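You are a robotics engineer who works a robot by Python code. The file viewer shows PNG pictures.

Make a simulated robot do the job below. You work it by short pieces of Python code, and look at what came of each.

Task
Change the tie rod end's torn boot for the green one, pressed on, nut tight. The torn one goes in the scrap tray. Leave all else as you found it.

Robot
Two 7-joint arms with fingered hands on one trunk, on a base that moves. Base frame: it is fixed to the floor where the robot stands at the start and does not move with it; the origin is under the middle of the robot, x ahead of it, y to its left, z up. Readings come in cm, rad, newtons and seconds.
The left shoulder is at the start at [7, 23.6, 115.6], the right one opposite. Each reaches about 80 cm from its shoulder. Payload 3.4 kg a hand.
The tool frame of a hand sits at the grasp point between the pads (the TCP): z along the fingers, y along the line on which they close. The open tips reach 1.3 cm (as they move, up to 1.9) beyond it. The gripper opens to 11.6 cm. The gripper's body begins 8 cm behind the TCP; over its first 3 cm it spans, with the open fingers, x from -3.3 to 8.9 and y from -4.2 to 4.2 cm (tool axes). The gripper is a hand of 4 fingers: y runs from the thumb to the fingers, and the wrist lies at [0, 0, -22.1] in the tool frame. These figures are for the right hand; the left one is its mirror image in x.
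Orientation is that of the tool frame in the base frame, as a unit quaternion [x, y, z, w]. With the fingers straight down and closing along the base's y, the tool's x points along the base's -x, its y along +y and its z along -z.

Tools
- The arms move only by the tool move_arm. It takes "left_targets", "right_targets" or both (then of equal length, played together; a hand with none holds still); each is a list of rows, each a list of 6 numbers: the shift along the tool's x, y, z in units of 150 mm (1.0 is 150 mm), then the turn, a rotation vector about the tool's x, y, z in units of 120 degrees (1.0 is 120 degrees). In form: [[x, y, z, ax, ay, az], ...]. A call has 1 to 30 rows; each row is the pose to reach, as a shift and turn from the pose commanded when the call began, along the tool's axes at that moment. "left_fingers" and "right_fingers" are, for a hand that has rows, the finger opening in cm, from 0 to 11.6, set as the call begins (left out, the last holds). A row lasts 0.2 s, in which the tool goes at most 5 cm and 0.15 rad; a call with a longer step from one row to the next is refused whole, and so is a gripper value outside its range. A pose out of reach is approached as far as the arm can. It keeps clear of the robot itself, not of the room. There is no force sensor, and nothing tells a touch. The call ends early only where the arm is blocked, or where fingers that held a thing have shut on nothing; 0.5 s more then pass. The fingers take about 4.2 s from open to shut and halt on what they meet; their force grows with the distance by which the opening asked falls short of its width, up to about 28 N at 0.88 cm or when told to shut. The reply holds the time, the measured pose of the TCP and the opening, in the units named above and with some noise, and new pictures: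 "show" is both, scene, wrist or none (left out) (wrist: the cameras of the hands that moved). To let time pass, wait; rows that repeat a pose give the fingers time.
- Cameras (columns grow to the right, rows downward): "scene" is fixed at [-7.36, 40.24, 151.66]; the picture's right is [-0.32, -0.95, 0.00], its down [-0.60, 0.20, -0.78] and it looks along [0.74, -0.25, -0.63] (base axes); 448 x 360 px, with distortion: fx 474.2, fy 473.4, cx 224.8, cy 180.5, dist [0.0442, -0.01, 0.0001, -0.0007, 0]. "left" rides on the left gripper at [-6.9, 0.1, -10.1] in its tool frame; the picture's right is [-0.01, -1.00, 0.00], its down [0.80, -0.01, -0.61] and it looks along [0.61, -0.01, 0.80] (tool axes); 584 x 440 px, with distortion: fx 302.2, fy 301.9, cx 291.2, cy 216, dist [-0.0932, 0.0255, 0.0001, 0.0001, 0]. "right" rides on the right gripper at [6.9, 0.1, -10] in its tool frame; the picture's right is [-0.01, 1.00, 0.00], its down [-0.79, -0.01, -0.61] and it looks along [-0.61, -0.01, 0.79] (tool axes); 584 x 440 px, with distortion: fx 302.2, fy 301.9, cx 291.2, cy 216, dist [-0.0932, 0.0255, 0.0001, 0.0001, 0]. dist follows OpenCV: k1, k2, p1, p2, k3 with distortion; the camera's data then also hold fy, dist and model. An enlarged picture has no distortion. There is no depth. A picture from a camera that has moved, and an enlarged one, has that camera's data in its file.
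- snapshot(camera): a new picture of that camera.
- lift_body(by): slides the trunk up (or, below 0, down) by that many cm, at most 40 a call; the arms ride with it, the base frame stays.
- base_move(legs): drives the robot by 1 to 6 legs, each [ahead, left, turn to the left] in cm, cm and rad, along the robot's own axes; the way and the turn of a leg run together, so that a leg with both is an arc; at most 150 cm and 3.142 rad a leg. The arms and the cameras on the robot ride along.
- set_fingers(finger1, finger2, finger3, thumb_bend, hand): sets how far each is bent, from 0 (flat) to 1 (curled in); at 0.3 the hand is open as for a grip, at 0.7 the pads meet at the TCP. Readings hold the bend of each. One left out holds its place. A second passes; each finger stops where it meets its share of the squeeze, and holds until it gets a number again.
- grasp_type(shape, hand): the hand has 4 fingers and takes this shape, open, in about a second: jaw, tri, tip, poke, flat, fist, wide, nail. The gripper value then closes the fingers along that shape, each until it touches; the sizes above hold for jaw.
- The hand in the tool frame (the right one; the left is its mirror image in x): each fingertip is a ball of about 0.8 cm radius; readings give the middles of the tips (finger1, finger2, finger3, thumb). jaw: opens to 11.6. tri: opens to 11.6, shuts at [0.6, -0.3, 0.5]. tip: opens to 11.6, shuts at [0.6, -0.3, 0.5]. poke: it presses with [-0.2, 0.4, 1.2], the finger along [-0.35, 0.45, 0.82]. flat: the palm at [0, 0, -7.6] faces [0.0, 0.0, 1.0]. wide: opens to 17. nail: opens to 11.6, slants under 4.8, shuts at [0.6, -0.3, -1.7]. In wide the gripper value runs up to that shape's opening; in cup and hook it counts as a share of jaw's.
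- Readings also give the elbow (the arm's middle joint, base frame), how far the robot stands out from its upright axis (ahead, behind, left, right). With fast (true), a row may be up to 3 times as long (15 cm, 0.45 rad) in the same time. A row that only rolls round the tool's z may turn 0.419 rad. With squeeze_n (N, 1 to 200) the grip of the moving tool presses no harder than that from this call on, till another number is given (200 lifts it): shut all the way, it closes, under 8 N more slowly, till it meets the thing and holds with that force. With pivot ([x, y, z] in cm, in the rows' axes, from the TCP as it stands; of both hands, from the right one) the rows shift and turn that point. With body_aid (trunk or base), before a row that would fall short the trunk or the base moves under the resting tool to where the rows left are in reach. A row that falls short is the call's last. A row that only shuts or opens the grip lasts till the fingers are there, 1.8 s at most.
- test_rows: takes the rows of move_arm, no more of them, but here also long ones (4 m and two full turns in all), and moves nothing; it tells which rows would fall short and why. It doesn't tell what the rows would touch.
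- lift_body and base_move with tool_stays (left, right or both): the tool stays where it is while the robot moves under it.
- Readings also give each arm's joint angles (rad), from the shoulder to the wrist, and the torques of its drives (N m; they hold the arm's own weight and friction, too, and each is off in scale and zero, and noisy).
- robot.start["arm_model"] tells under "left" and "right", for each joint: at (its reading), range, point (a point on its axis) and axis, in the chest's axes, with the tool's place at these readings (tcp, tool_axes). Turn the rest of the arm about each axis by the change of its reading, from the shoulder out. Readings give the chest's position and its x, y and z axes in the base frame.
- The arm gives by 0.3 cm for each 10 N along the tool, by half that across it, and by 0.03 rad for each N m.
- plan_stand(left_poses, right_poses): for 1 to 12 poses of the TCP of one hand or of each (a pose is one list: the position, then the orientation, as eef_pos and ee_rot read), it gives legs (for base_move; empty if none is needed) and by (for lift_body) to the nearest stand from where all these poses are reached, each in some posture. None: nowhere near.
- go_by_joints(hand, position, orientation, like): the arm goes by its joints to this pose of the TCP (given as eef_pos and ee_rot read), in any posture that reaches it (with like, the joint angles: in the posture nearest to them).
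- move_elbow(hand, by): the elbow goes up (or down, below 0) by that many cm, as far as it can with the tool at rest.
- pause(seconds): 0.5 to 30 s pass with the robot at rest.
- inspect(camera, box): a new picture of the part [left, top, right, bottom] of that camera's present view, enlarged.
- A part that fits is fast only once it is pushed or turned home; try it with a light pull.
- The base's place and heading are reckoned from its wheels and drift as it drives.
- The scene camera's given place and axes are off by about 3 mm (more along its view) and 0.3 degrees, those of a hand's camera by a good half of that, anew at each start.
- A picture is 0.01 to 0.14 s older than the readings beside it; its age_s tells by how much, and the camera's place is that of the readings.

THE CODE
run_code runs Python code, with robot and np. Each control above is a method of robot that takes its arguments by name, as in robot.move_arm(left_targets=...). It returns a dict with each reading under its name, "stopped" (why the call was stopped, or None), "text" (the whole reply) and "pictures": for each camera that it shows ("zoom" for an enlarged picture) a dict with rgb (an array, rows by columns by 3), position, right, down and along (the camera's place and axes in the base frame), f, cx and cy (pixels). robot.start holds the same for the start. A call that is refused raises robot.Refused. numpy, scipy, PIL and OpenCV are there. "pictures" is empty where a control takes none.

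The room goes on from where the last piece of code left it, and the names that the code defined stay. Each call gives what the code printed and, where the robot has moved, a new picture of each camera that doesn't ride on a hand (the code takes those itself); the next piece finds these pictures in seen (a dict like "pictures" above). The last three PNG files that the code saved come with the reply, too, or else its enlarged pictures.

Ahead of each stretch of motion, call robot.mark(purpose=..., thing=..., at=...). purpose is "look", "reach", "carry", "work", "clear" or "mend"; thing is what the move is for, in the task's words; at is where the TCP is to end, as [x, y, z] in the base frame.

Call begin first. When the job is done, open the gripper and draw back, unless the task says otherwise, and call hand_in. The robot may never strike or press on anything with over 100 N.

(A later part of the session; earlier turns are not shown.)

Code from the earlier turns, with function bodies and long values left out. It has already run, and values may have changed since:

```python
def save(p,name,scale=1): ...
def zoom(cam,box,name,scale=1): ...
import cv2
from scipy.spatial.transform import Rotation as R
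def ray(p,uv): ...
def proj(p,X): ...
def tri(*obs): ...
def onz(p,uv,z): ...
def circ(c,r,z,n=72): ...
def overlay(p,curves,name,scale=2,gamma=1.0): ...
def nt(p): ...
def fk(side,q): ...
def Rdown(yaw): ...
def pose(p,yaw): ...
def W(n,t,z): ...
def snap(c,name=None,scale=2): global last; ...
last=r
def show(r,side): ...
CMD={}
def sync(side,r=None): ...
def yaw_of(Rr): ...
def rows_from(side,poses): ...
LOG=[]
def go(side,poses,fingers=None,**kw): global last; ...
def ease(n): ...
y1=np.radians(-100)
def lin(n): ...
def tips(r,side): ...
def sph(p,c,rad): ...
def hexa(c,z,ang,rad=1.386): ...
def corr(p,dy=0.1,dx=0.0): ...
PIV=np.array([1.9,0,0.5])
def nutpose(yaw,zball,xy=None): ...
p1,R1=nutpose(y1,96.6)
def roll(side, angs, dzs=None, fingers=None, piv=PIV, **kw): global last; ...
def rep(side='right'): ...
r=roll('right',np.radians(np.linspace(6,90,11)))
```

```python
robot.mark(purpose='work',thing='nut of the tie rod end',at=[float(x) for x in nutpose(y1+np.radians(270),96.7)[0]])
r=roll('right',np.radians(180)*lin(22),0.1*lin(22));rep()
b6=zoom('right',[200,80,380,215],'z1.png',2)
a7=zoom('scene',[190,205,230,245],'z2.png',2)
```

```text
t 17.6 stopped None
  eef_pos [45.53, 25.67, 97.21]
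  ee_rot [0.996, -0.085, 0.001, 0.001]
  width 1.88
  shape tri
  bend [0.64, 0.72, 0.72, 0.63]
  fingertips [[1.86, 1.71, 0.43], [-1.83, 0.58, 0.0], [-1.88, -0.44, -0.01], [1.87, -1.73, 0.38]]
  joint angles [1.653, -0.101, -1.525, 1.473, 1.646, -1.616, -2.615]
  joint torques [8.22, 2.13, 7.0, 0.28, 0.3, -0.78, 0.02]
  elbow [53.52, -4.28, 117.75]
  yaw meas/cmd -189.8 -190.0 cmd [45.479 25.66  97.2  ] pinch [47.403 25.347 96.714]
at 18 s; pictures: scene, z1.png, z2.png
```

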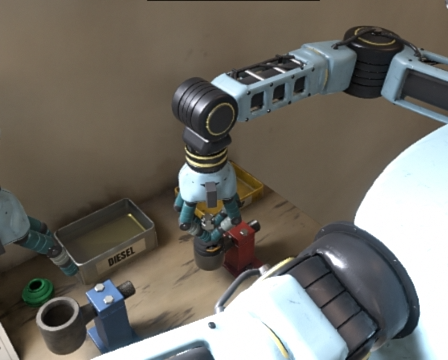

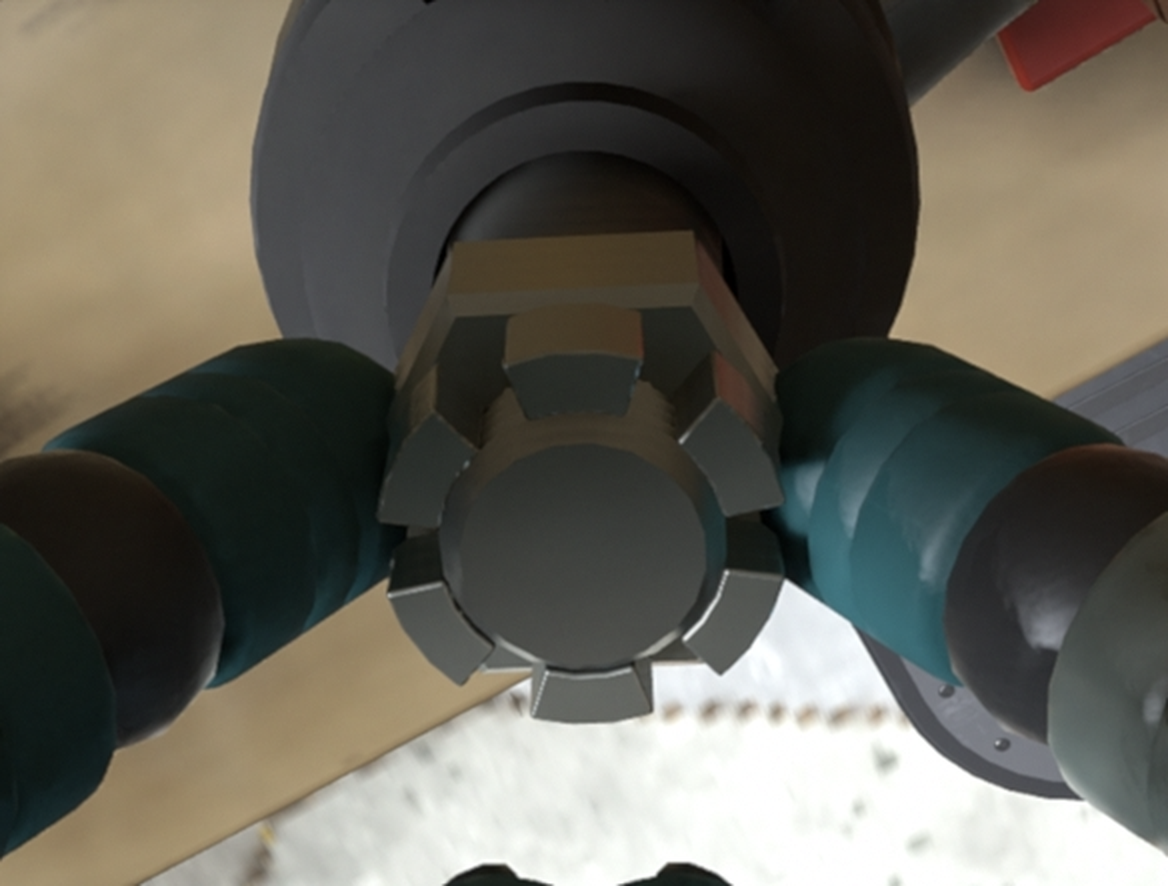

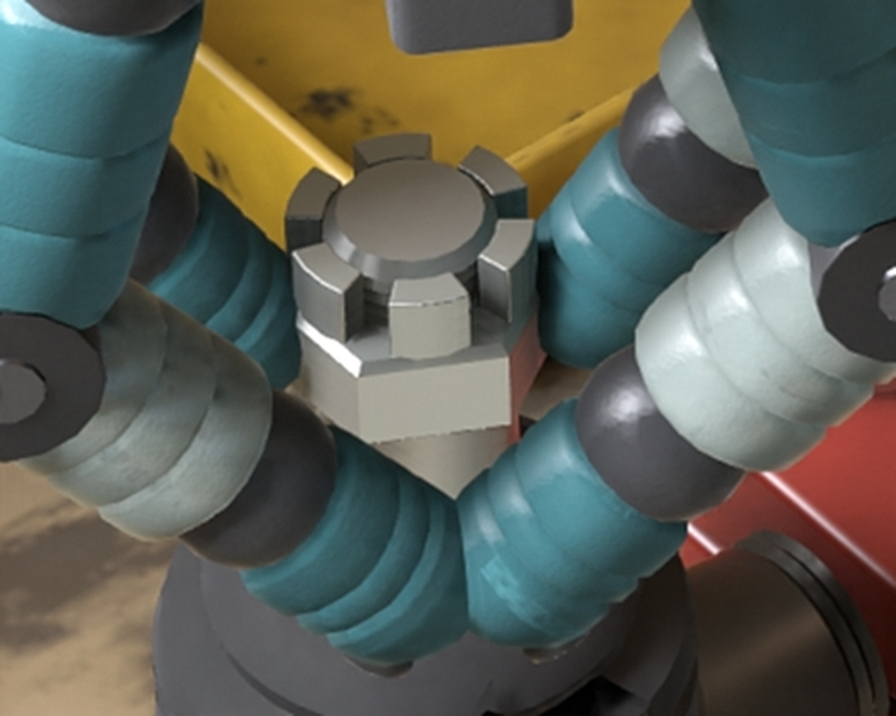

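```python
def trap(n,k=2):
    v=np.ones(n)
    for i in range(k): v[i]=v[-1-i]=(i+1)/(k+1)
    return np.cumsum(v)/v.sum()
yawR=np.radians(170)
def windback(deg,dz=0.0,op=3.9):
    global yawR
    n=int(np.ceil(abs(deg)/17))+2
    s=np.r_[0,trap(n)]
    r=roll('right',np.radians(deg)*s,dz*s,fingers=op,fast=True);yawR+=np.radians(deg);return r
def stroke(deg,dz,close=1.2,per=12):
    global yawR
    n=int(np.ceil(abs(deg)/per))+1
    s=trap(n,1)
    if close is not None:s=np.r_[0,s]
    r=roll('right',np.radians(deg)*s,dz*s,fingers=close,fast=bool(per>8.5));yawR+=np.radians(deg);return r
robot.mark(purpose='work',thing='nut of the tie rod end',at=[float(x) for x in nutpose(np.radians(-135),96.7)[0]])
r=windback(-305);rep()
b6=zoom('right',[200,80,380,215],'z1.png',2)
a7=zoom('scene',[190,205,230,245],'z2.png',2)
```

```text
t 23.0 stopped None
  eef_pos [46.17, 23.89, 97.23]
  ee_rot [0.925, 0.381, 0.0, 0.002]
  width 3.79
  shape tri
  bend [0.56, 0.57, 0.57, 0.57]
  fingertips [[1.84, 2.8, 0.54], [-1.89, 2.72, 0.38], [-1.92, -2.69, 0.41], [1.9, -2.7, 0.49]]
  joint angles [1.874, -0.049, -1.724, 1.546, 1.88, -1.419, 2.688]
  joint torques [8.63, 2.36, 6.98, -1.7, 0.05, 0.05, 0.04]
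  elbow [53.33, -5.66, 123.21]
  yaw meas/cmd -135.2 -135.0 cmd [46.006 23.986 97.2  ] pinch [47.52  25.226 96.727]
at 23 s; pictures: scene, z1.png, z2.png
```

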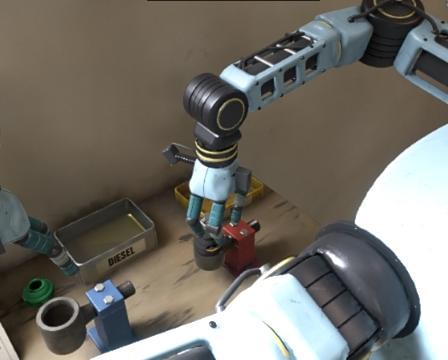

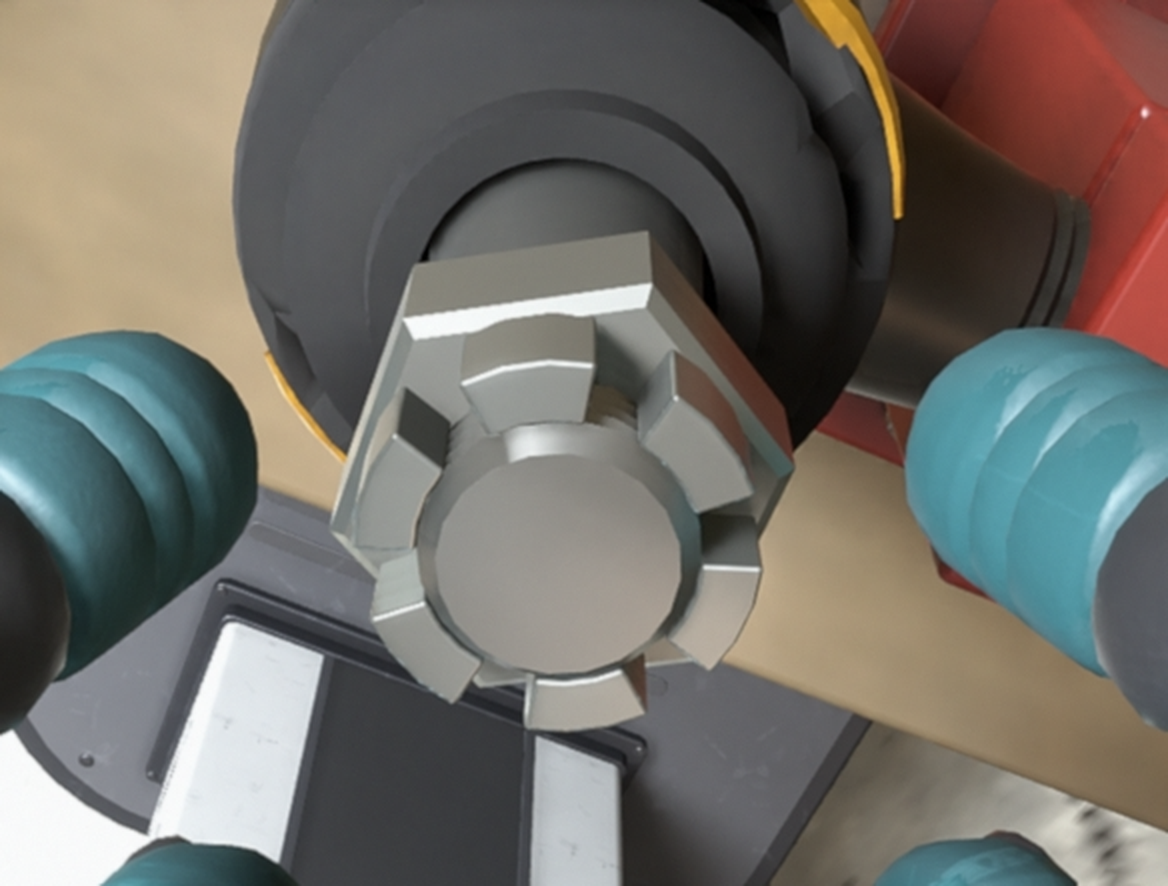

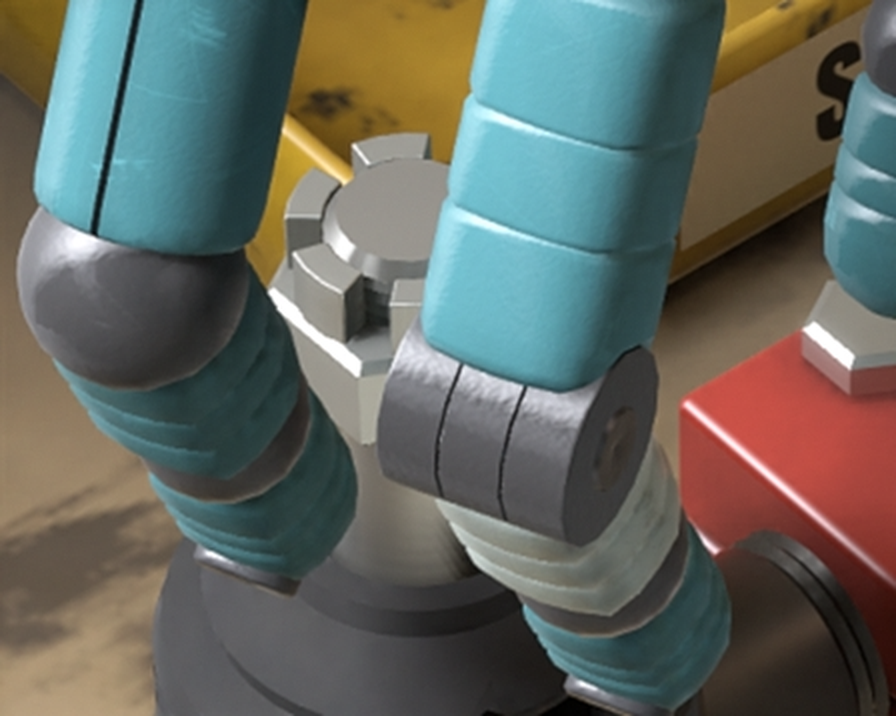

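```python
robot.mark(purpose='work',thing='nut of the tie rod end',at=[float(x) for x in nutpose(np.radians(175),96.95)[0]])
r=stroke(310,0.28);rep()
b6=zoom('right',[200,80,380,215],'z1.png',2)
a7=zoom('scene',[190,205,230,245],'z2.png',2)
```

```text
t 29.7 stopped None
  eef_pos [45.55, 25.49, 97.35]
  ee_rot [0.999, -0.044, -0.002, 0.001]
  width 1.75
  shape tri
  bend [0.64, 0.72, 0.72, 0.63]
  fingertips [[1.95, 1.66, 0.41], [-1.86, 0.56, 0.05], [-1.91, -0.55, 0.0], [1.83, -1.76, 0.37]]
  joint angles [1.658, -0.091, -1.525, 1.482, 1.658, -1.613, -2.698]
  joint torques [9.09, 3.48, 7.33, -0.36, -0.29, -0.87, 0.0]
  elbow [53.5, -4.26, 117.95]
  yaw meas/cmd -185.0 -185.0 cmd [45.457 25.496 97.48 ] pinch [47.441 25.322 96.843]
at 30 s; pictures: scene, z1.png, z2.png
```

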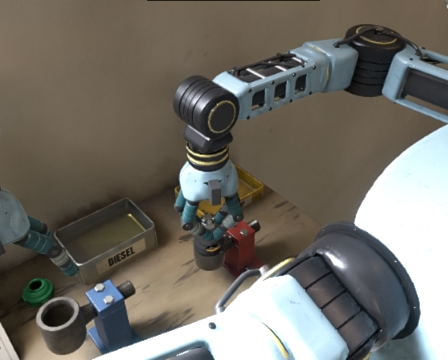

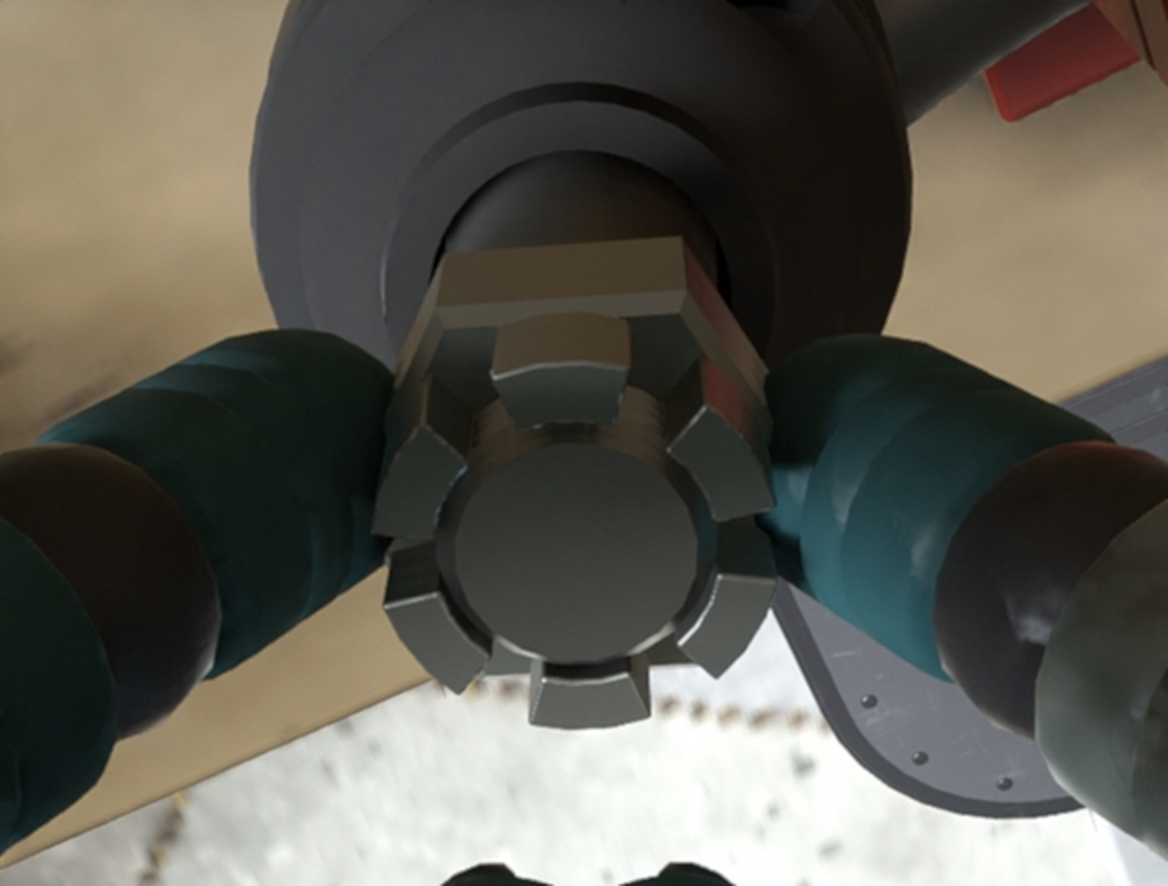

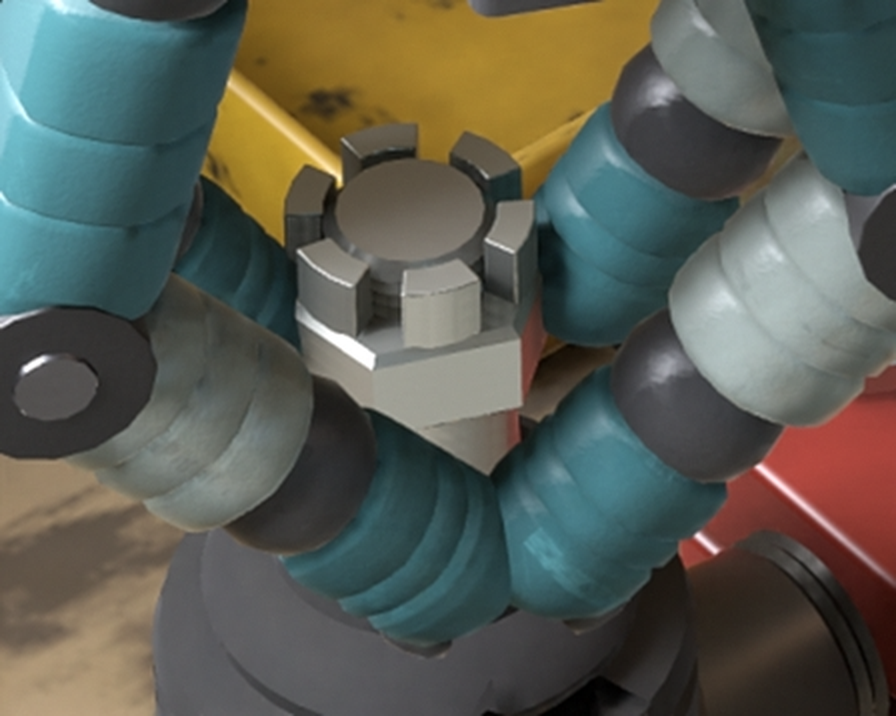

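```python
robot.mark(purpose='work',thing='nut of the tie rod end',at=[float(x) for x in nutpose(np.radians(175),97.25)[0]])
r=windback(-312);
r=stroke(312,0.3);rep()
b6=zoom('right',[200,80,380,215],'z1.png',2)
a7=zoom('scene',[190,205,230,245],'z2.png',2)
```

```text
t 42.3 stopped None
  eef_pos [45.37, 25.55, 97.59]
  ee_rot [0.999, -0.045, -0.002, 0.0]
  width 2.06
  shape tri
  bend [0.64, 0.73, 0.73, 0.62]
  fingertips [[1.92, 1.74, 0.44], [-1.85, 0.54, -0.09], [-1.89, -0.45, -0.08], [1.85, -1.69, 0.27]]
  joint angles [1.648, -0.094, -1.511, 1.485, 1.644, -1.625, -2.69]
  joint torques [10.24, 2.23, 10.05, -0.39, -0.36, -0.17, 0.04]
  elbow [53.24, -4.08, 117.99]
  yaw meas/cmd -185.2 -185.0 cmd [45.457 25.496 97.78 ] pinch [47.26  25.379 97.082]
at 42 s; pictures: scene, z1.png, z2.png
```

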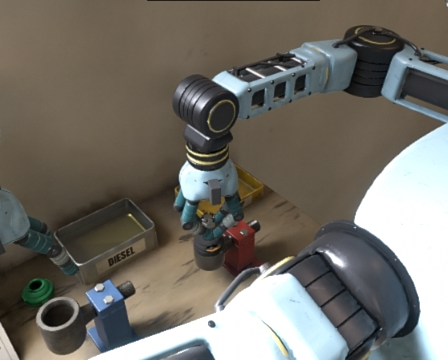

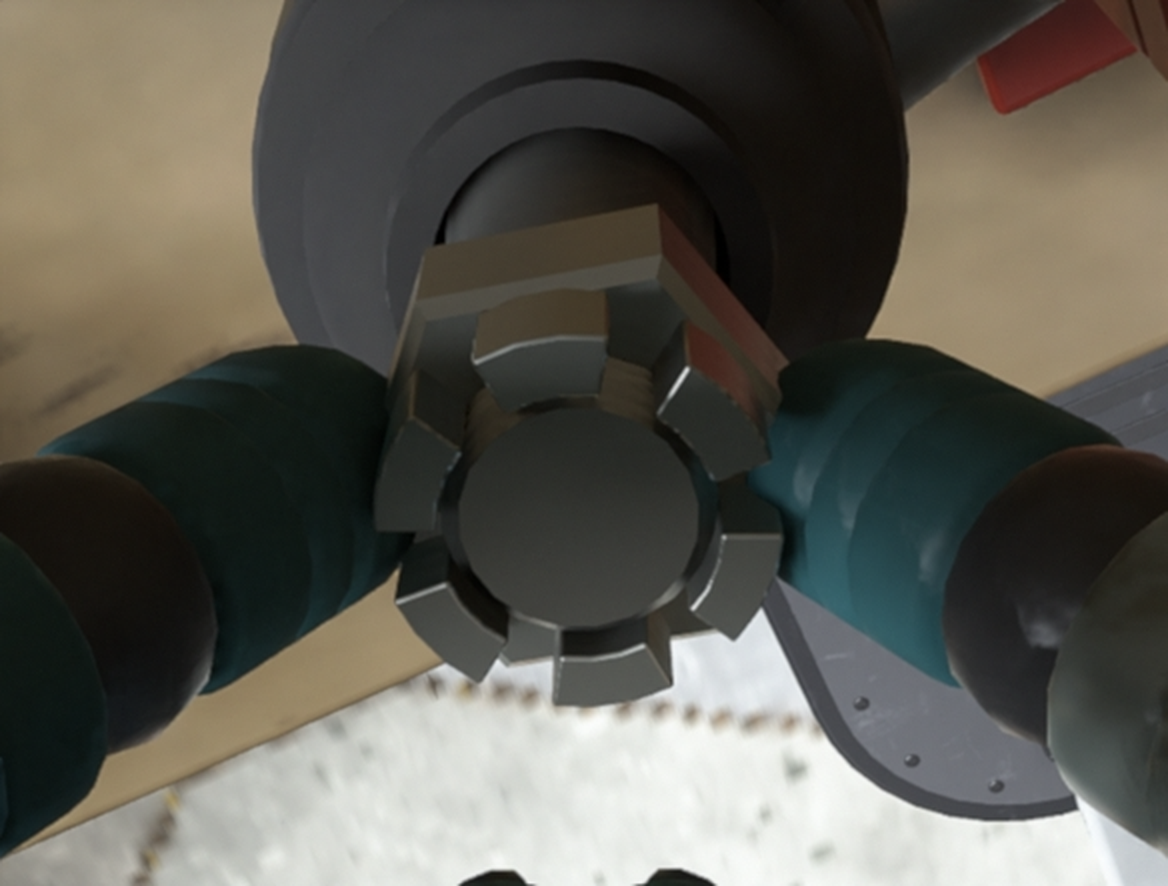

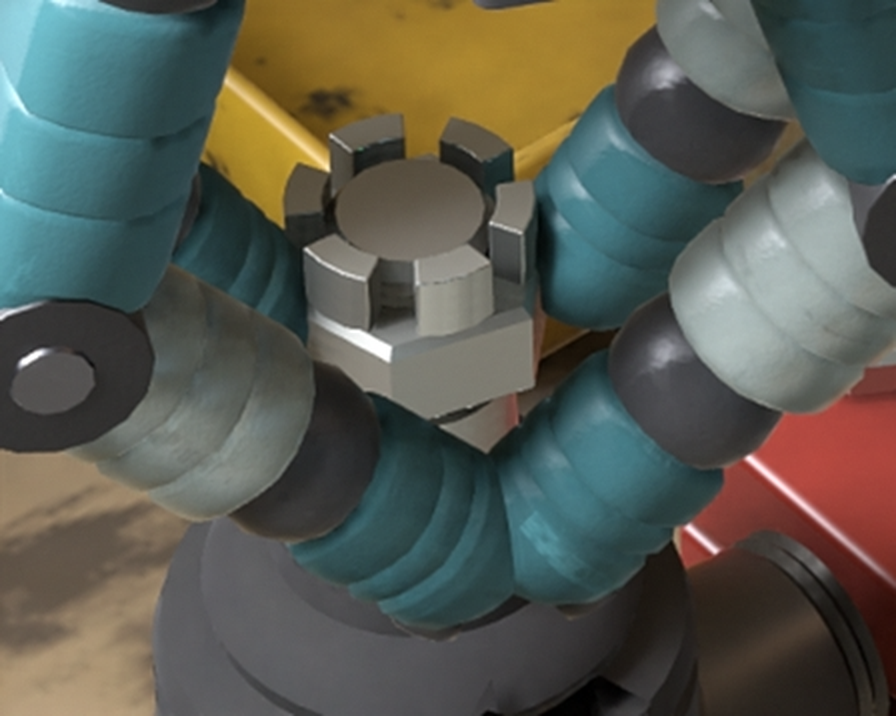

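```python
robot.mark(purpose='work',thing='nut of the tie rod end',at=[float(x) for x in nutpose(np.radians(175),97.4)[0]])
r=windback(-312,-0.19);rep()
b5=zoom('right',[200,80,380,215],'z3.png',1)
r=stroke(312,0.3);rep()
b6=zoom('right',[200,80,380,215],'z1.png',2)
a7=zoom('scene',[190,205,230,245],'z2.png',2)
```

```text
t 48.0 stopped None
  eef_pos [45.82, 23.96, 97.71]
  ee_rot [0.93, 0.367, 0.001, -0.001]
  width 3.78
  shape tri
  bend [0.56, 0.57, 0.57, 0.57]
  fingertips [[1.85, 2.8, 0.5], [-1.91, 2.66, 0.37], [-1.87, -2.7, 0.5], [1.86, -2.7, 0.54]]
  joint angles [1.873, -0.045, -1.71, 1.553, 1.874, -1.428, 2.724]
  joint torques [8.68, 3.26, 7.26, -1.6, 0.07, 0.01, -0.03]
  elbow [53.07, -5.56, 123.13]
  yaw meas/cmd -136.9 -137.0 cmd [45.96  24.034 97.59 ] pinch [47.209 25.259 97.215]
t 54.8 stopped None
  eef_pos [45.56, 25.43, 97.78]
  ee_rot [0.999, -0.043, -0.001, 0.001]
  width 1.61
  shape tri
  bend [0.63, 0.71, 0.71, 0.64]
  fingertips [[1.95, 1.85, 0.5], [-1.88, 0.7, 0.1], [-1.92, -0.7, 0.11], [1.88, -1.84, 0.47]]
  joint angles [1.663, -0.096, -1.517, 1.48, 1.658, -1.623, -2.695]
  joint torques [9.06, 1.77, 7.37, 0.19, 0.18, -0.16, 0.0]
  elbow [53.23, -4.24, 117.76]
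  yaw meas/cmd -184.9 -185.0 cmd [45.457 25.496 97.89 ] pinch [47.452 25.266 97.276]
at 55 s; pictures: scene, z3.png, z1.png, z2.png
```

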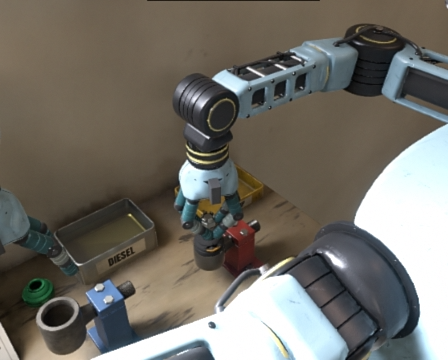

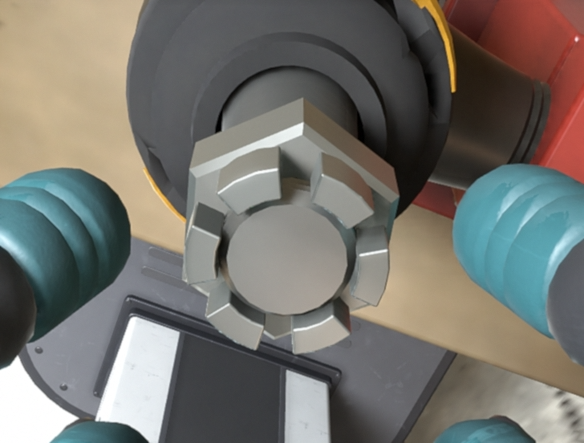

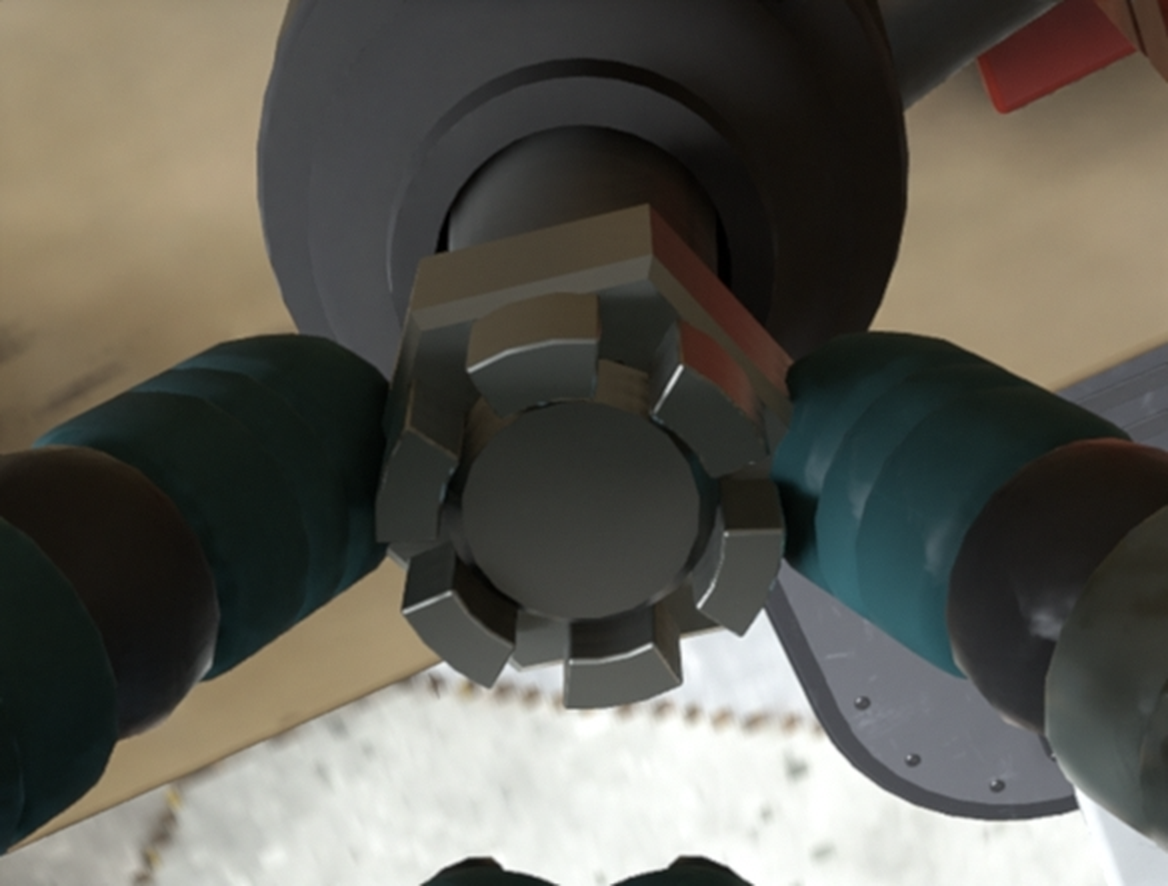

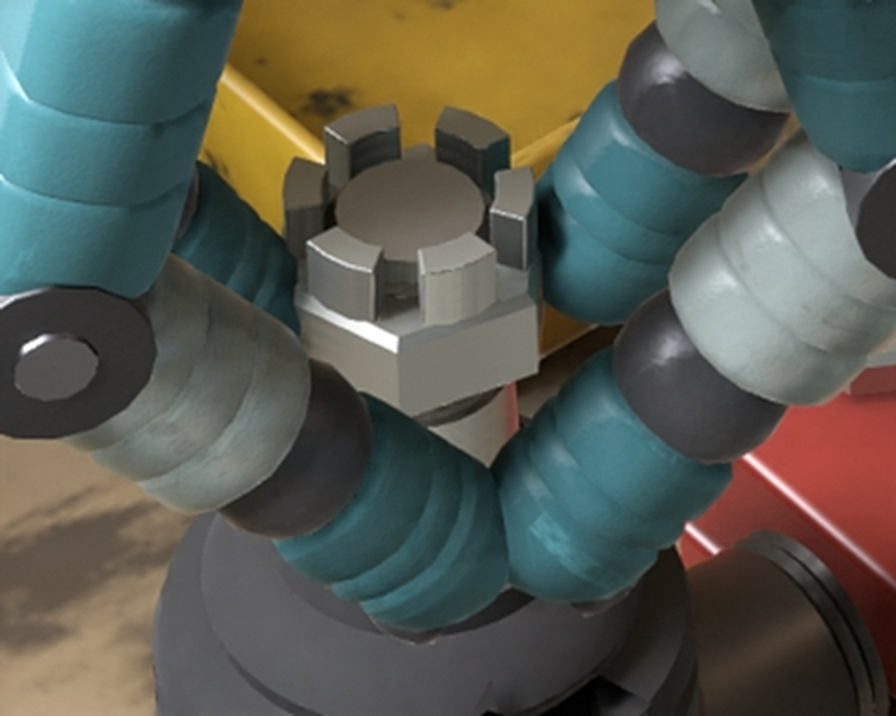

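```python
robot.mark(purpose='work',thing='nut of the tie rod end',at=[float(x) for x in CMD['right'][0]+[0,0,0.35]])
r=roll('right',[0,0],[0.17,0.35]);rep()
b6=zoom('right',[200,80,380,215],'z1.png',2)
a7=zoom('scene',[190,205,230,245],'z2.png',2)
```

```text
t 55.9 stopped None
  eef_pos [45.53, 25.46, 97.89]
  ee_rot [0.999, -0.043, -0.002, 0.002]
  width 1.6
  shape tri
  bend [0.63, 0.72, 0.72, 0.64]
  fingertips [[1.95, 1.85, 0.5], [-1.85, 0.56, 0.06], [-1.92, -0.7, 0.11], [1.88, -1.84, 0.47]]
  joint angles [1.663, -0.096, -1.513, 1.478, 1.662, -1.628, -2.698]
  joint torques [10.0, 2.18, 9.61, -0.41, -0.01, -0.21, 0.03]
  elbow [53.23, -4.24, 117.76]
  yaw meas/cmd -184.9 -185.0 cmd [45.457 25.496 98.24 ] pinch [47.421 25.295 97.383]
at 56 s; pictures: scene, z1.png, z2.png
```

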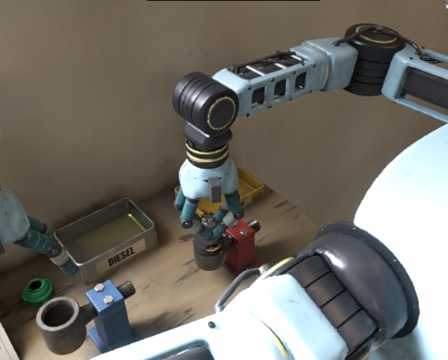

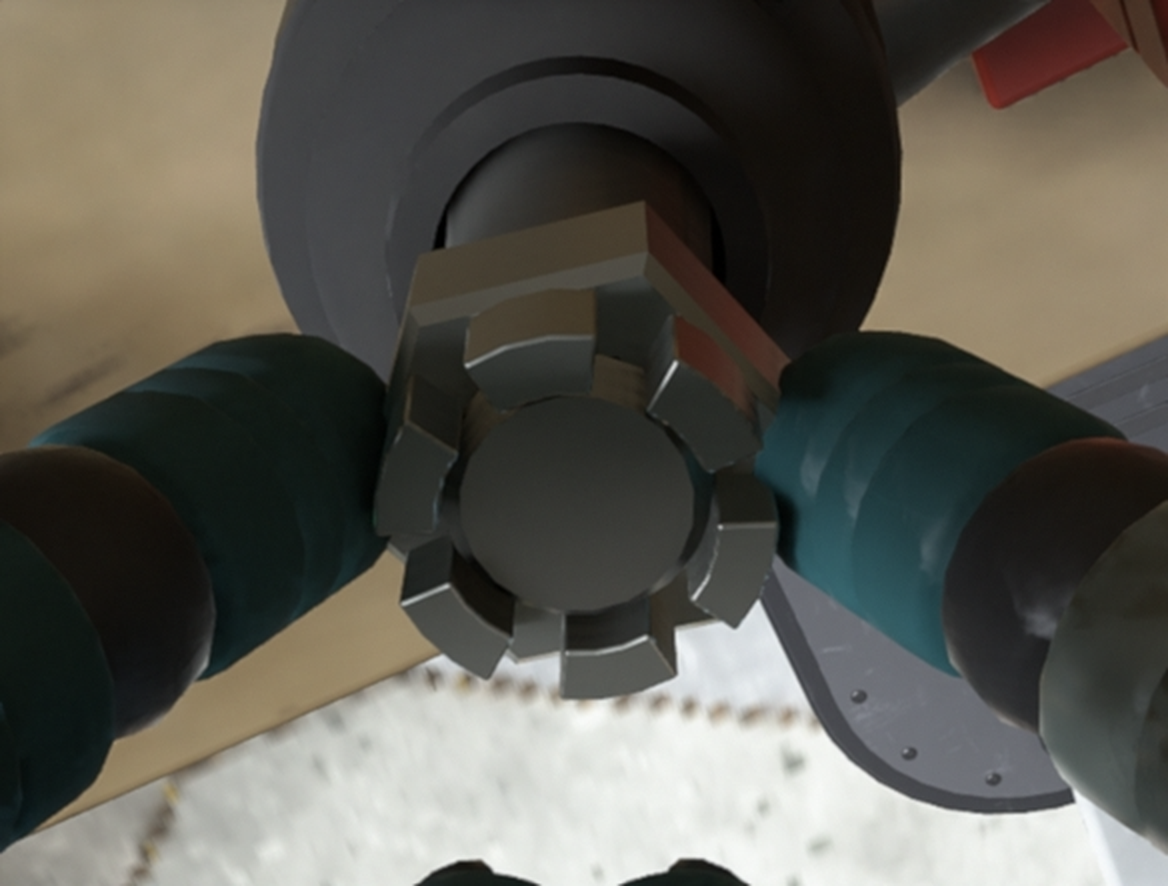

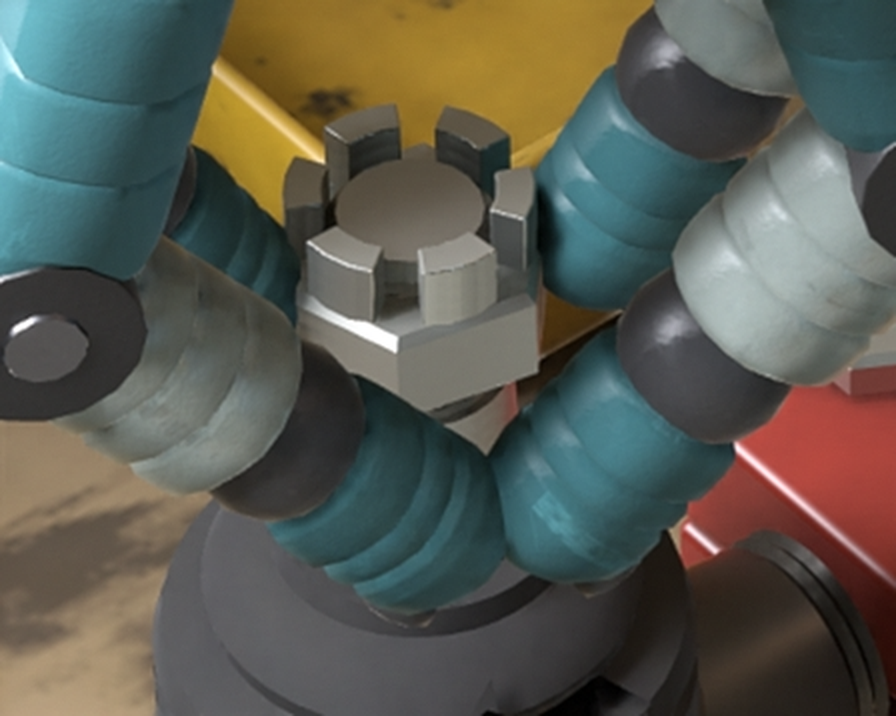

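```python
robot.mark(purpose='work',thing='nut of the tie rod end',at=[float(x) for x in nutpose(np.radians(175),97.45)[0]])
r=windback(-312,-0.6)
r=stroke(312,0.3,close=0.6);rep()
b6=zoom('right',[200,80,380,215],'z1.png',1)
a7=zoom('scene',[190,205,230,245],'z2.png',2)
```

```text
t 68.6 stopped None
  eef_pos [45.59, 25.45, 97.77]
  ee_rot [0.999, -0.046, -0.002, 0.001]
  width 1.96
  shape tri
  bend [0.63, 0.73, 0.73, 0.63]
  fingertips [[1.86, 1.9, 0.43], [-1.94, 0.49, -0.11], [-1.91, -0.5, -0.14], [1.81, -1.71, 0.4]]
  joint angles [1.651, -0.098, -1.504, 1.475, 1.648, -1.634, -2.691]
  joint torques [8.96, 1.55, 7.94, -0.51, -0.18, -0.08, -0.05]
  elbow [53.44, -4.52, 117.86]
  yaw meas/cmd -185.3 -185.0 cmd [45.457 25.496 97.94 ] pinch [47.48  25.274 97.263]
at 69 s; pictures: scene, z1.png, z2.png
```

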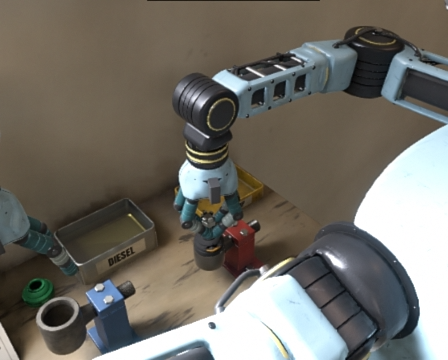

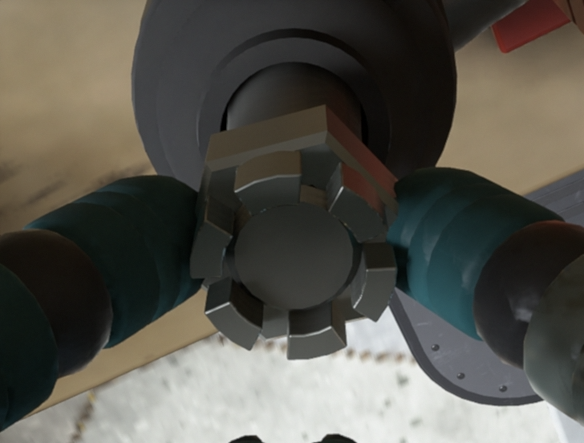

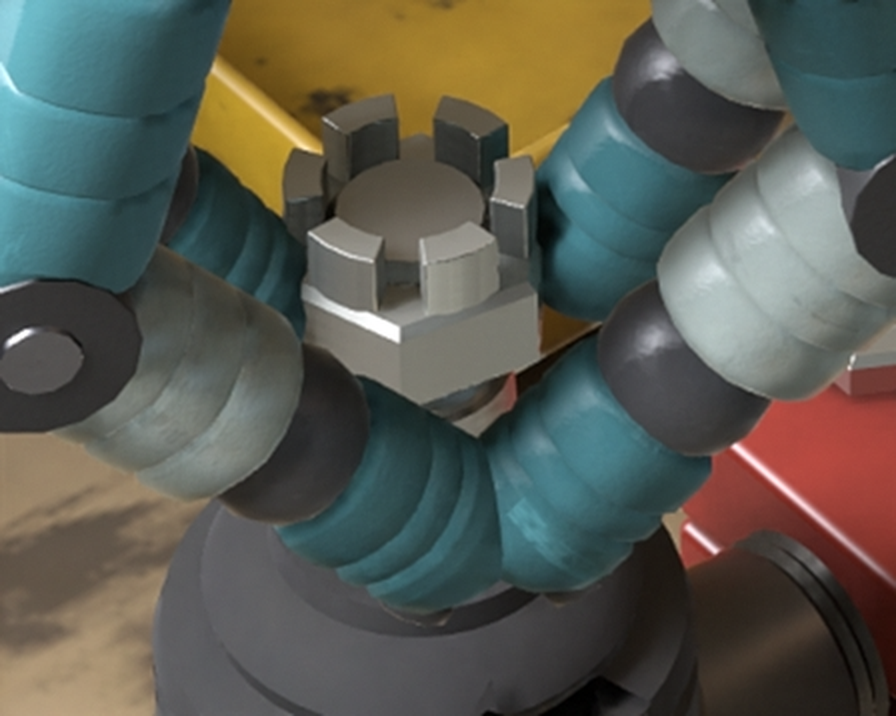

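```python
robot.mark(purpose='work',thing='nut of the tie rod end',at=[float(x) for x in nutpose(np.radians(175),97.65)[0]])
r=windback(-312,-0.17)
r=stroke(312,0.38,close=0.6);rep()
b6=zoom('right',[200,80,380,215],'z1.png',1)
a7=zoom('scene',[190,205,230,245],'z2.png',2)
```

```text
t 81.2 stopped None
  eef_pos [45.49, 25.55, 97.94]
  ee_rot [0.999, -0.044, -0.005, 0.0]
  width 2.01
  shape tri
  bend [0.64, 0.73, 0.72, 0.62]
  fingertips [[1.89, 1.78, 0.4], [-1.89, 0.36, -0.06], [-1.87, -0.44, -0.06], [1.96, -1.82, 0.36]]
  joint angles [1.653, -0.091, -1.504, 1.482, 1.655, -1.632, -2.697]
  joint torques [11.01, 2.23, 10.59, -1.01, -0.45, -0.69, -0.03]
  elbow [53.58, -4.38, 117.91]
  yaw meas/cmd -185.0 -185.0 cmd [45.457 25.496 98.15 ] pinch [47.378 25.383 97.421]
at 81 s; pictures: scene, z1.png, z2.png
```

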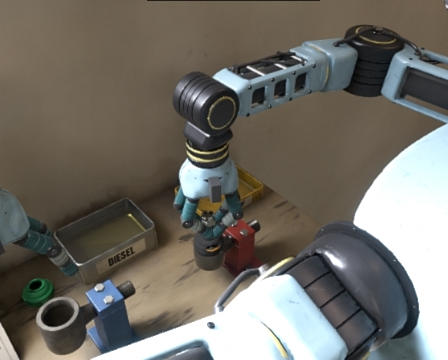

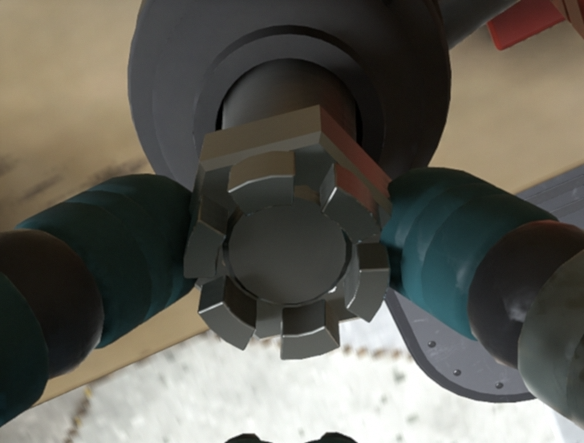

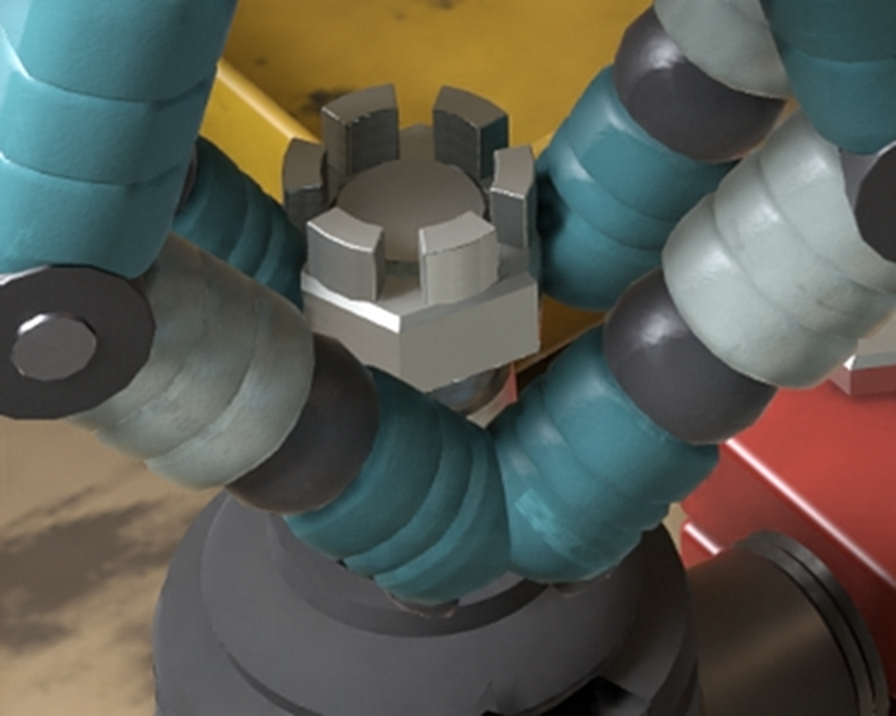

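```python
def gray(p): return cv2.cvtColor(np.asarray(p['rgb']).astype(np.uint8),cv2.COLOR_RGB2GRAY)
def shift(pa,pb,box):
    l,t,rr,b=box;A=gray(pa)[t:b,l:rr];B=gray(pb)
    m=cv2.matchTemplate(B,A,cv2.TM_CCOEFF_NORMED);_,mx,_,loc=cv2.minMaxLoc(m)
    return loc[0]-l,loc[1]-t,round(mx,2)
rise=0.74;top=42
for k in range(3):
    robot.mark(purpose='work',thing='nut of the tie rod end',at=[float(x) for x in CMD['right'][0]+[0,0,0.13]])
    r=windback(-312,-0.25)
    r=stroke(312,0.38,close=0.6)
    a8=zoom('scene',[190,205,230,245],'z2.png',2)
    s=shift(a7,a8,(142,top,268,top+125));a7=a8;top+=s[1];rise-=s[1]/42.5
    print(k,s,round(rise,2),last['right_eef_pos'],CMD['right'][0],last['right_joint torques'],last['right_fingertips'])
    if r['stopped'] or not(-7<=s[1]<=-4) or s[2]<0.7 or last['right_joint torques'][2]<8.3: break
rep()
b6=zoom('right',[200,80,380,215],'z1.png',1)
```

```text
0 (0, -23, 0.87) 1.28 [45.51, 25.42, 98.39] [45.457 25.496 98.28 ] [8.51, 1.8, 7.35, -0.21, -0.01, -0.1, -0.01] [[1.97, 1.7, 0.44], [-1.87, 0.4, -0.06], [-1.83, -0.52, -0.13], [1.83, -1.74, 0.39]]
t 94.1 stopped None
  eef_pos [45.51, 25.42, 98.39]
  ee_rot [0.999, -0.046, 0.002, 0.001]
  width 1.89
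  shape tri
  bend [0.64, 0.73, 0.73, 0.63]
  fingertips [[1.97, 1.7, 0.44], [-1.87, 0.4, -0.06], [-1.83, -0.52, -0.13], [1.83, -1.74, 0.39]]
  joint angles [1.649, -0.099, -1.492, 1.471, 1.641, -1.649, -2.691]
  joint torques [8.51, 1.8, 7.35, -0.21, -0.01, -0.1, -0.01]
  elbow [53.03, -4.36, 118.05]
  yaw meas/cmd -185.3 -185.0 cmd [45.457 25.496 98.28 ] pinch [47.404 25.244 97.898]
at 94 s; pictures: scene, z2.png, z1.png
```

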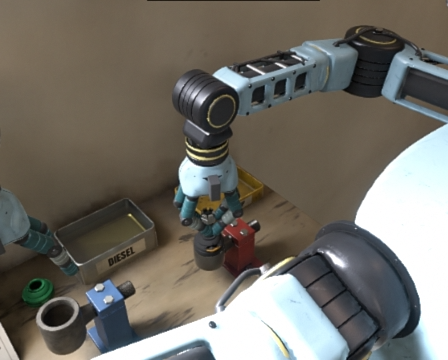

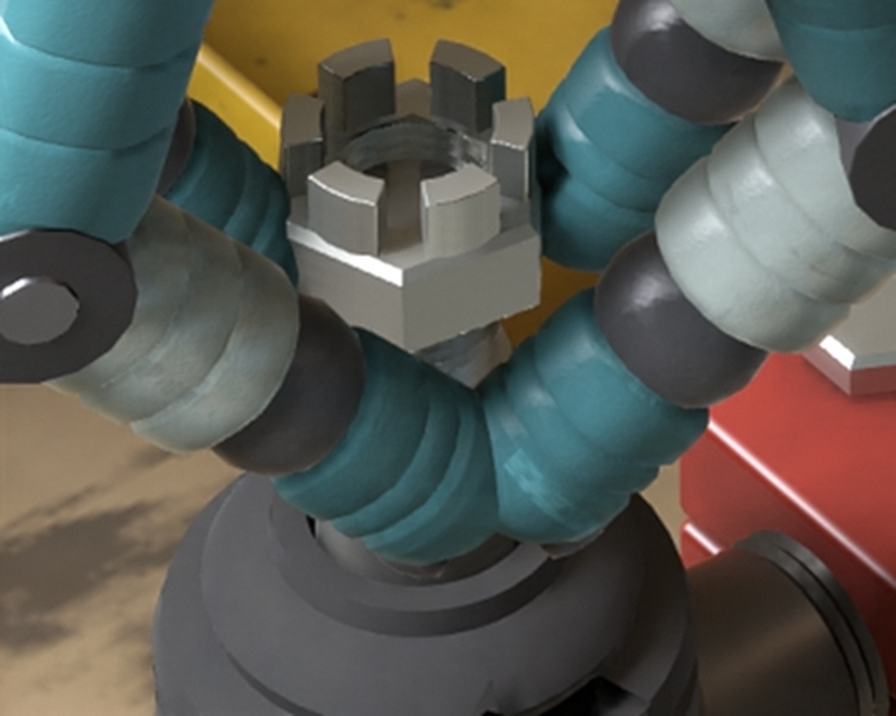

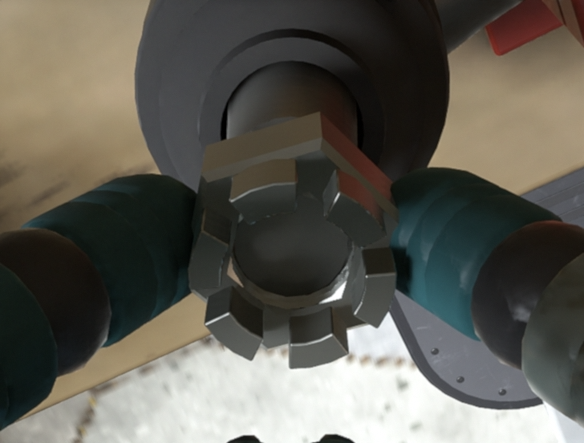

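```python
NUTFREE=(CMD['right'][0].copy(),CMD['right'][1]);nut_ref_hand=b6;nut_ref_scene=a7
def go2(lp,rp,lf=None,rf=None,**kw):
    global last
    a={'left_targets':rows_from('left',lp),'right_targets':rows_from('right',rp)}
    if lf is not None:a['left_fingers']=lf
    if rf is not None:a['right_fingers']=rf
    r=robot.move_arm(**a,**kw);last=r;LOG.append(r)
    CMD['left']=(np.array(lp[-1][0],float),lp[-1][1]);CMD['right']=(np.array(rp[-1][0],float),rp[-1][1])
    if r['stopped']: print('STOPPED',r['stopped']); sync('left');sync('right')
    return r
def sm(x): x=np.clip(x,0,1);return 3*x*x-2*x**3
n=17
pr0=CMD['right'][0];parkR=W(50.5,-15,104.0);yr0=np.radians(175);yr1=np.radians(104)
rp=[]
for i in range(1,n+1):
    s=sm((i-3)/11);u=np.clip((i-3)/11,0,1)
    z=pr0[2]+(parkR[2]-pr0[2])*np.interp(i,[0,1,2,3,5,8],[0,0.08,0.22,0.42,0.78,1])
    rp.append((np.array([*(pr0+(parkR-pr0)*s)[:2],z]),Rdown(yr0+(yr1-yr0)*u)))
sync('left');pl0,Rl0=CMD['left'];yl0=yaw_of(Rl0);yl1=np.radians(-70);pl1=np.array([47.33,25.3,102.5]);print(pl0,yl0)
lp=[]
for i in range(1,n+1):
    s=sm((i-3)/14);u=np.clip((i-3)/14,0,1)
    lp.append((pl0+(pl1-pl0)*s,Rdown(yl0+(yl1-yl0)*u) if u>0 else Rl0))
t=robot.test_rows(left_targets=rows_from('left',lp),right_targets=rows_from('right',rp));print(t['text'])
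```

```text
[ 34.65  52.92 106.99] 0.3496915392158242
every row is in reach
left fingertips at the last pose, as now bent (base frame): [[54.1, 25.6, 102.1], [52.8, 29.2, 102.1], [40.4, 24.7, 102.1], [41.7, 21.1, 102.1]]
right fingertips at the last pose, as now bent (base frame): [[51.4, 0.3, 103.6], [51.8, 4.3, 104.1], [52.7, 4.5, 104.1], [54.7, 1.2, 103.6]]
at 94 s; pictures: scene
```

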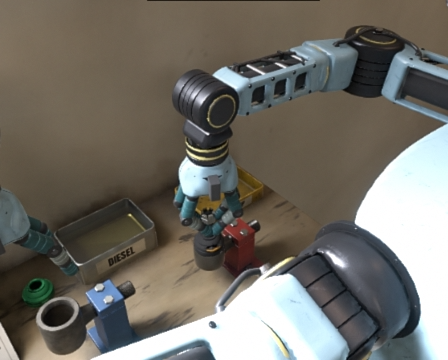

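```python
robot.mark(purpose='reach',thing='torn boot (the right hand lifts the nut clear)',at=[float(x) for x in pl1])
r=go2(lp,rp,lf=6.6);show(r,'left');show(r,'right')
b6=zoom('right',[200,80,380,215],'z1.png',1)
lc5=snap('left','z2.png',1.5)
c1=zoom('left',[220,40,360,170],'z3.png',2)
```

```text
t 98.4 stopped None
  eef_pos [47.29, 25.08, 102.58]
  ee_rot [0.575, 0.818, -0.001, -0.002]
  width 6.58
  shape jaw
  bend [0.47, 0.47, 0.47, 0.47]
  fingertips [[-1.89, 4.12, 0.52], [1.88, 4.02, 0.47], [1.91, -4.09, 0.52], [-1.9, -4.08, 0.46]]
  joint angles [-0.764, 2.505, 1.026, 2.068, -1.011, 1.3, -1.969]
  joint torques [8.88, -0.78, 6.35, -2.05, 0.0, -0.01, -0.06]
  elbow [25.35, 44.99, 131.59]
t 98.4 stopped None
  eef_pos [52.76, 2.46, 103.93]
  ee_rot [0.787, -0.617, 0.0, -0.002]
  width 1.86
  shape tri
  bend [0.64, 0.73, 0.73, 0.63]
  fingertips [[1.97, 1.7, 0.44], [-1.87, 0.4, -0.06], [-1.83, -0.52, -0.13], [1.83, -1.74, 0.39]]
  joint angles [1.738, 0.771, -1.374, 2.155, 1.845, -1.759, -1.611]
  joint torques [7.43, -0.12, 6.57, -1.04, 0.03, 0.02, 0.02]
  elbow [55.99, -27.4, 119.89]
at 98 s; pictures: scene, z1.png, z2.png, z3.png
```

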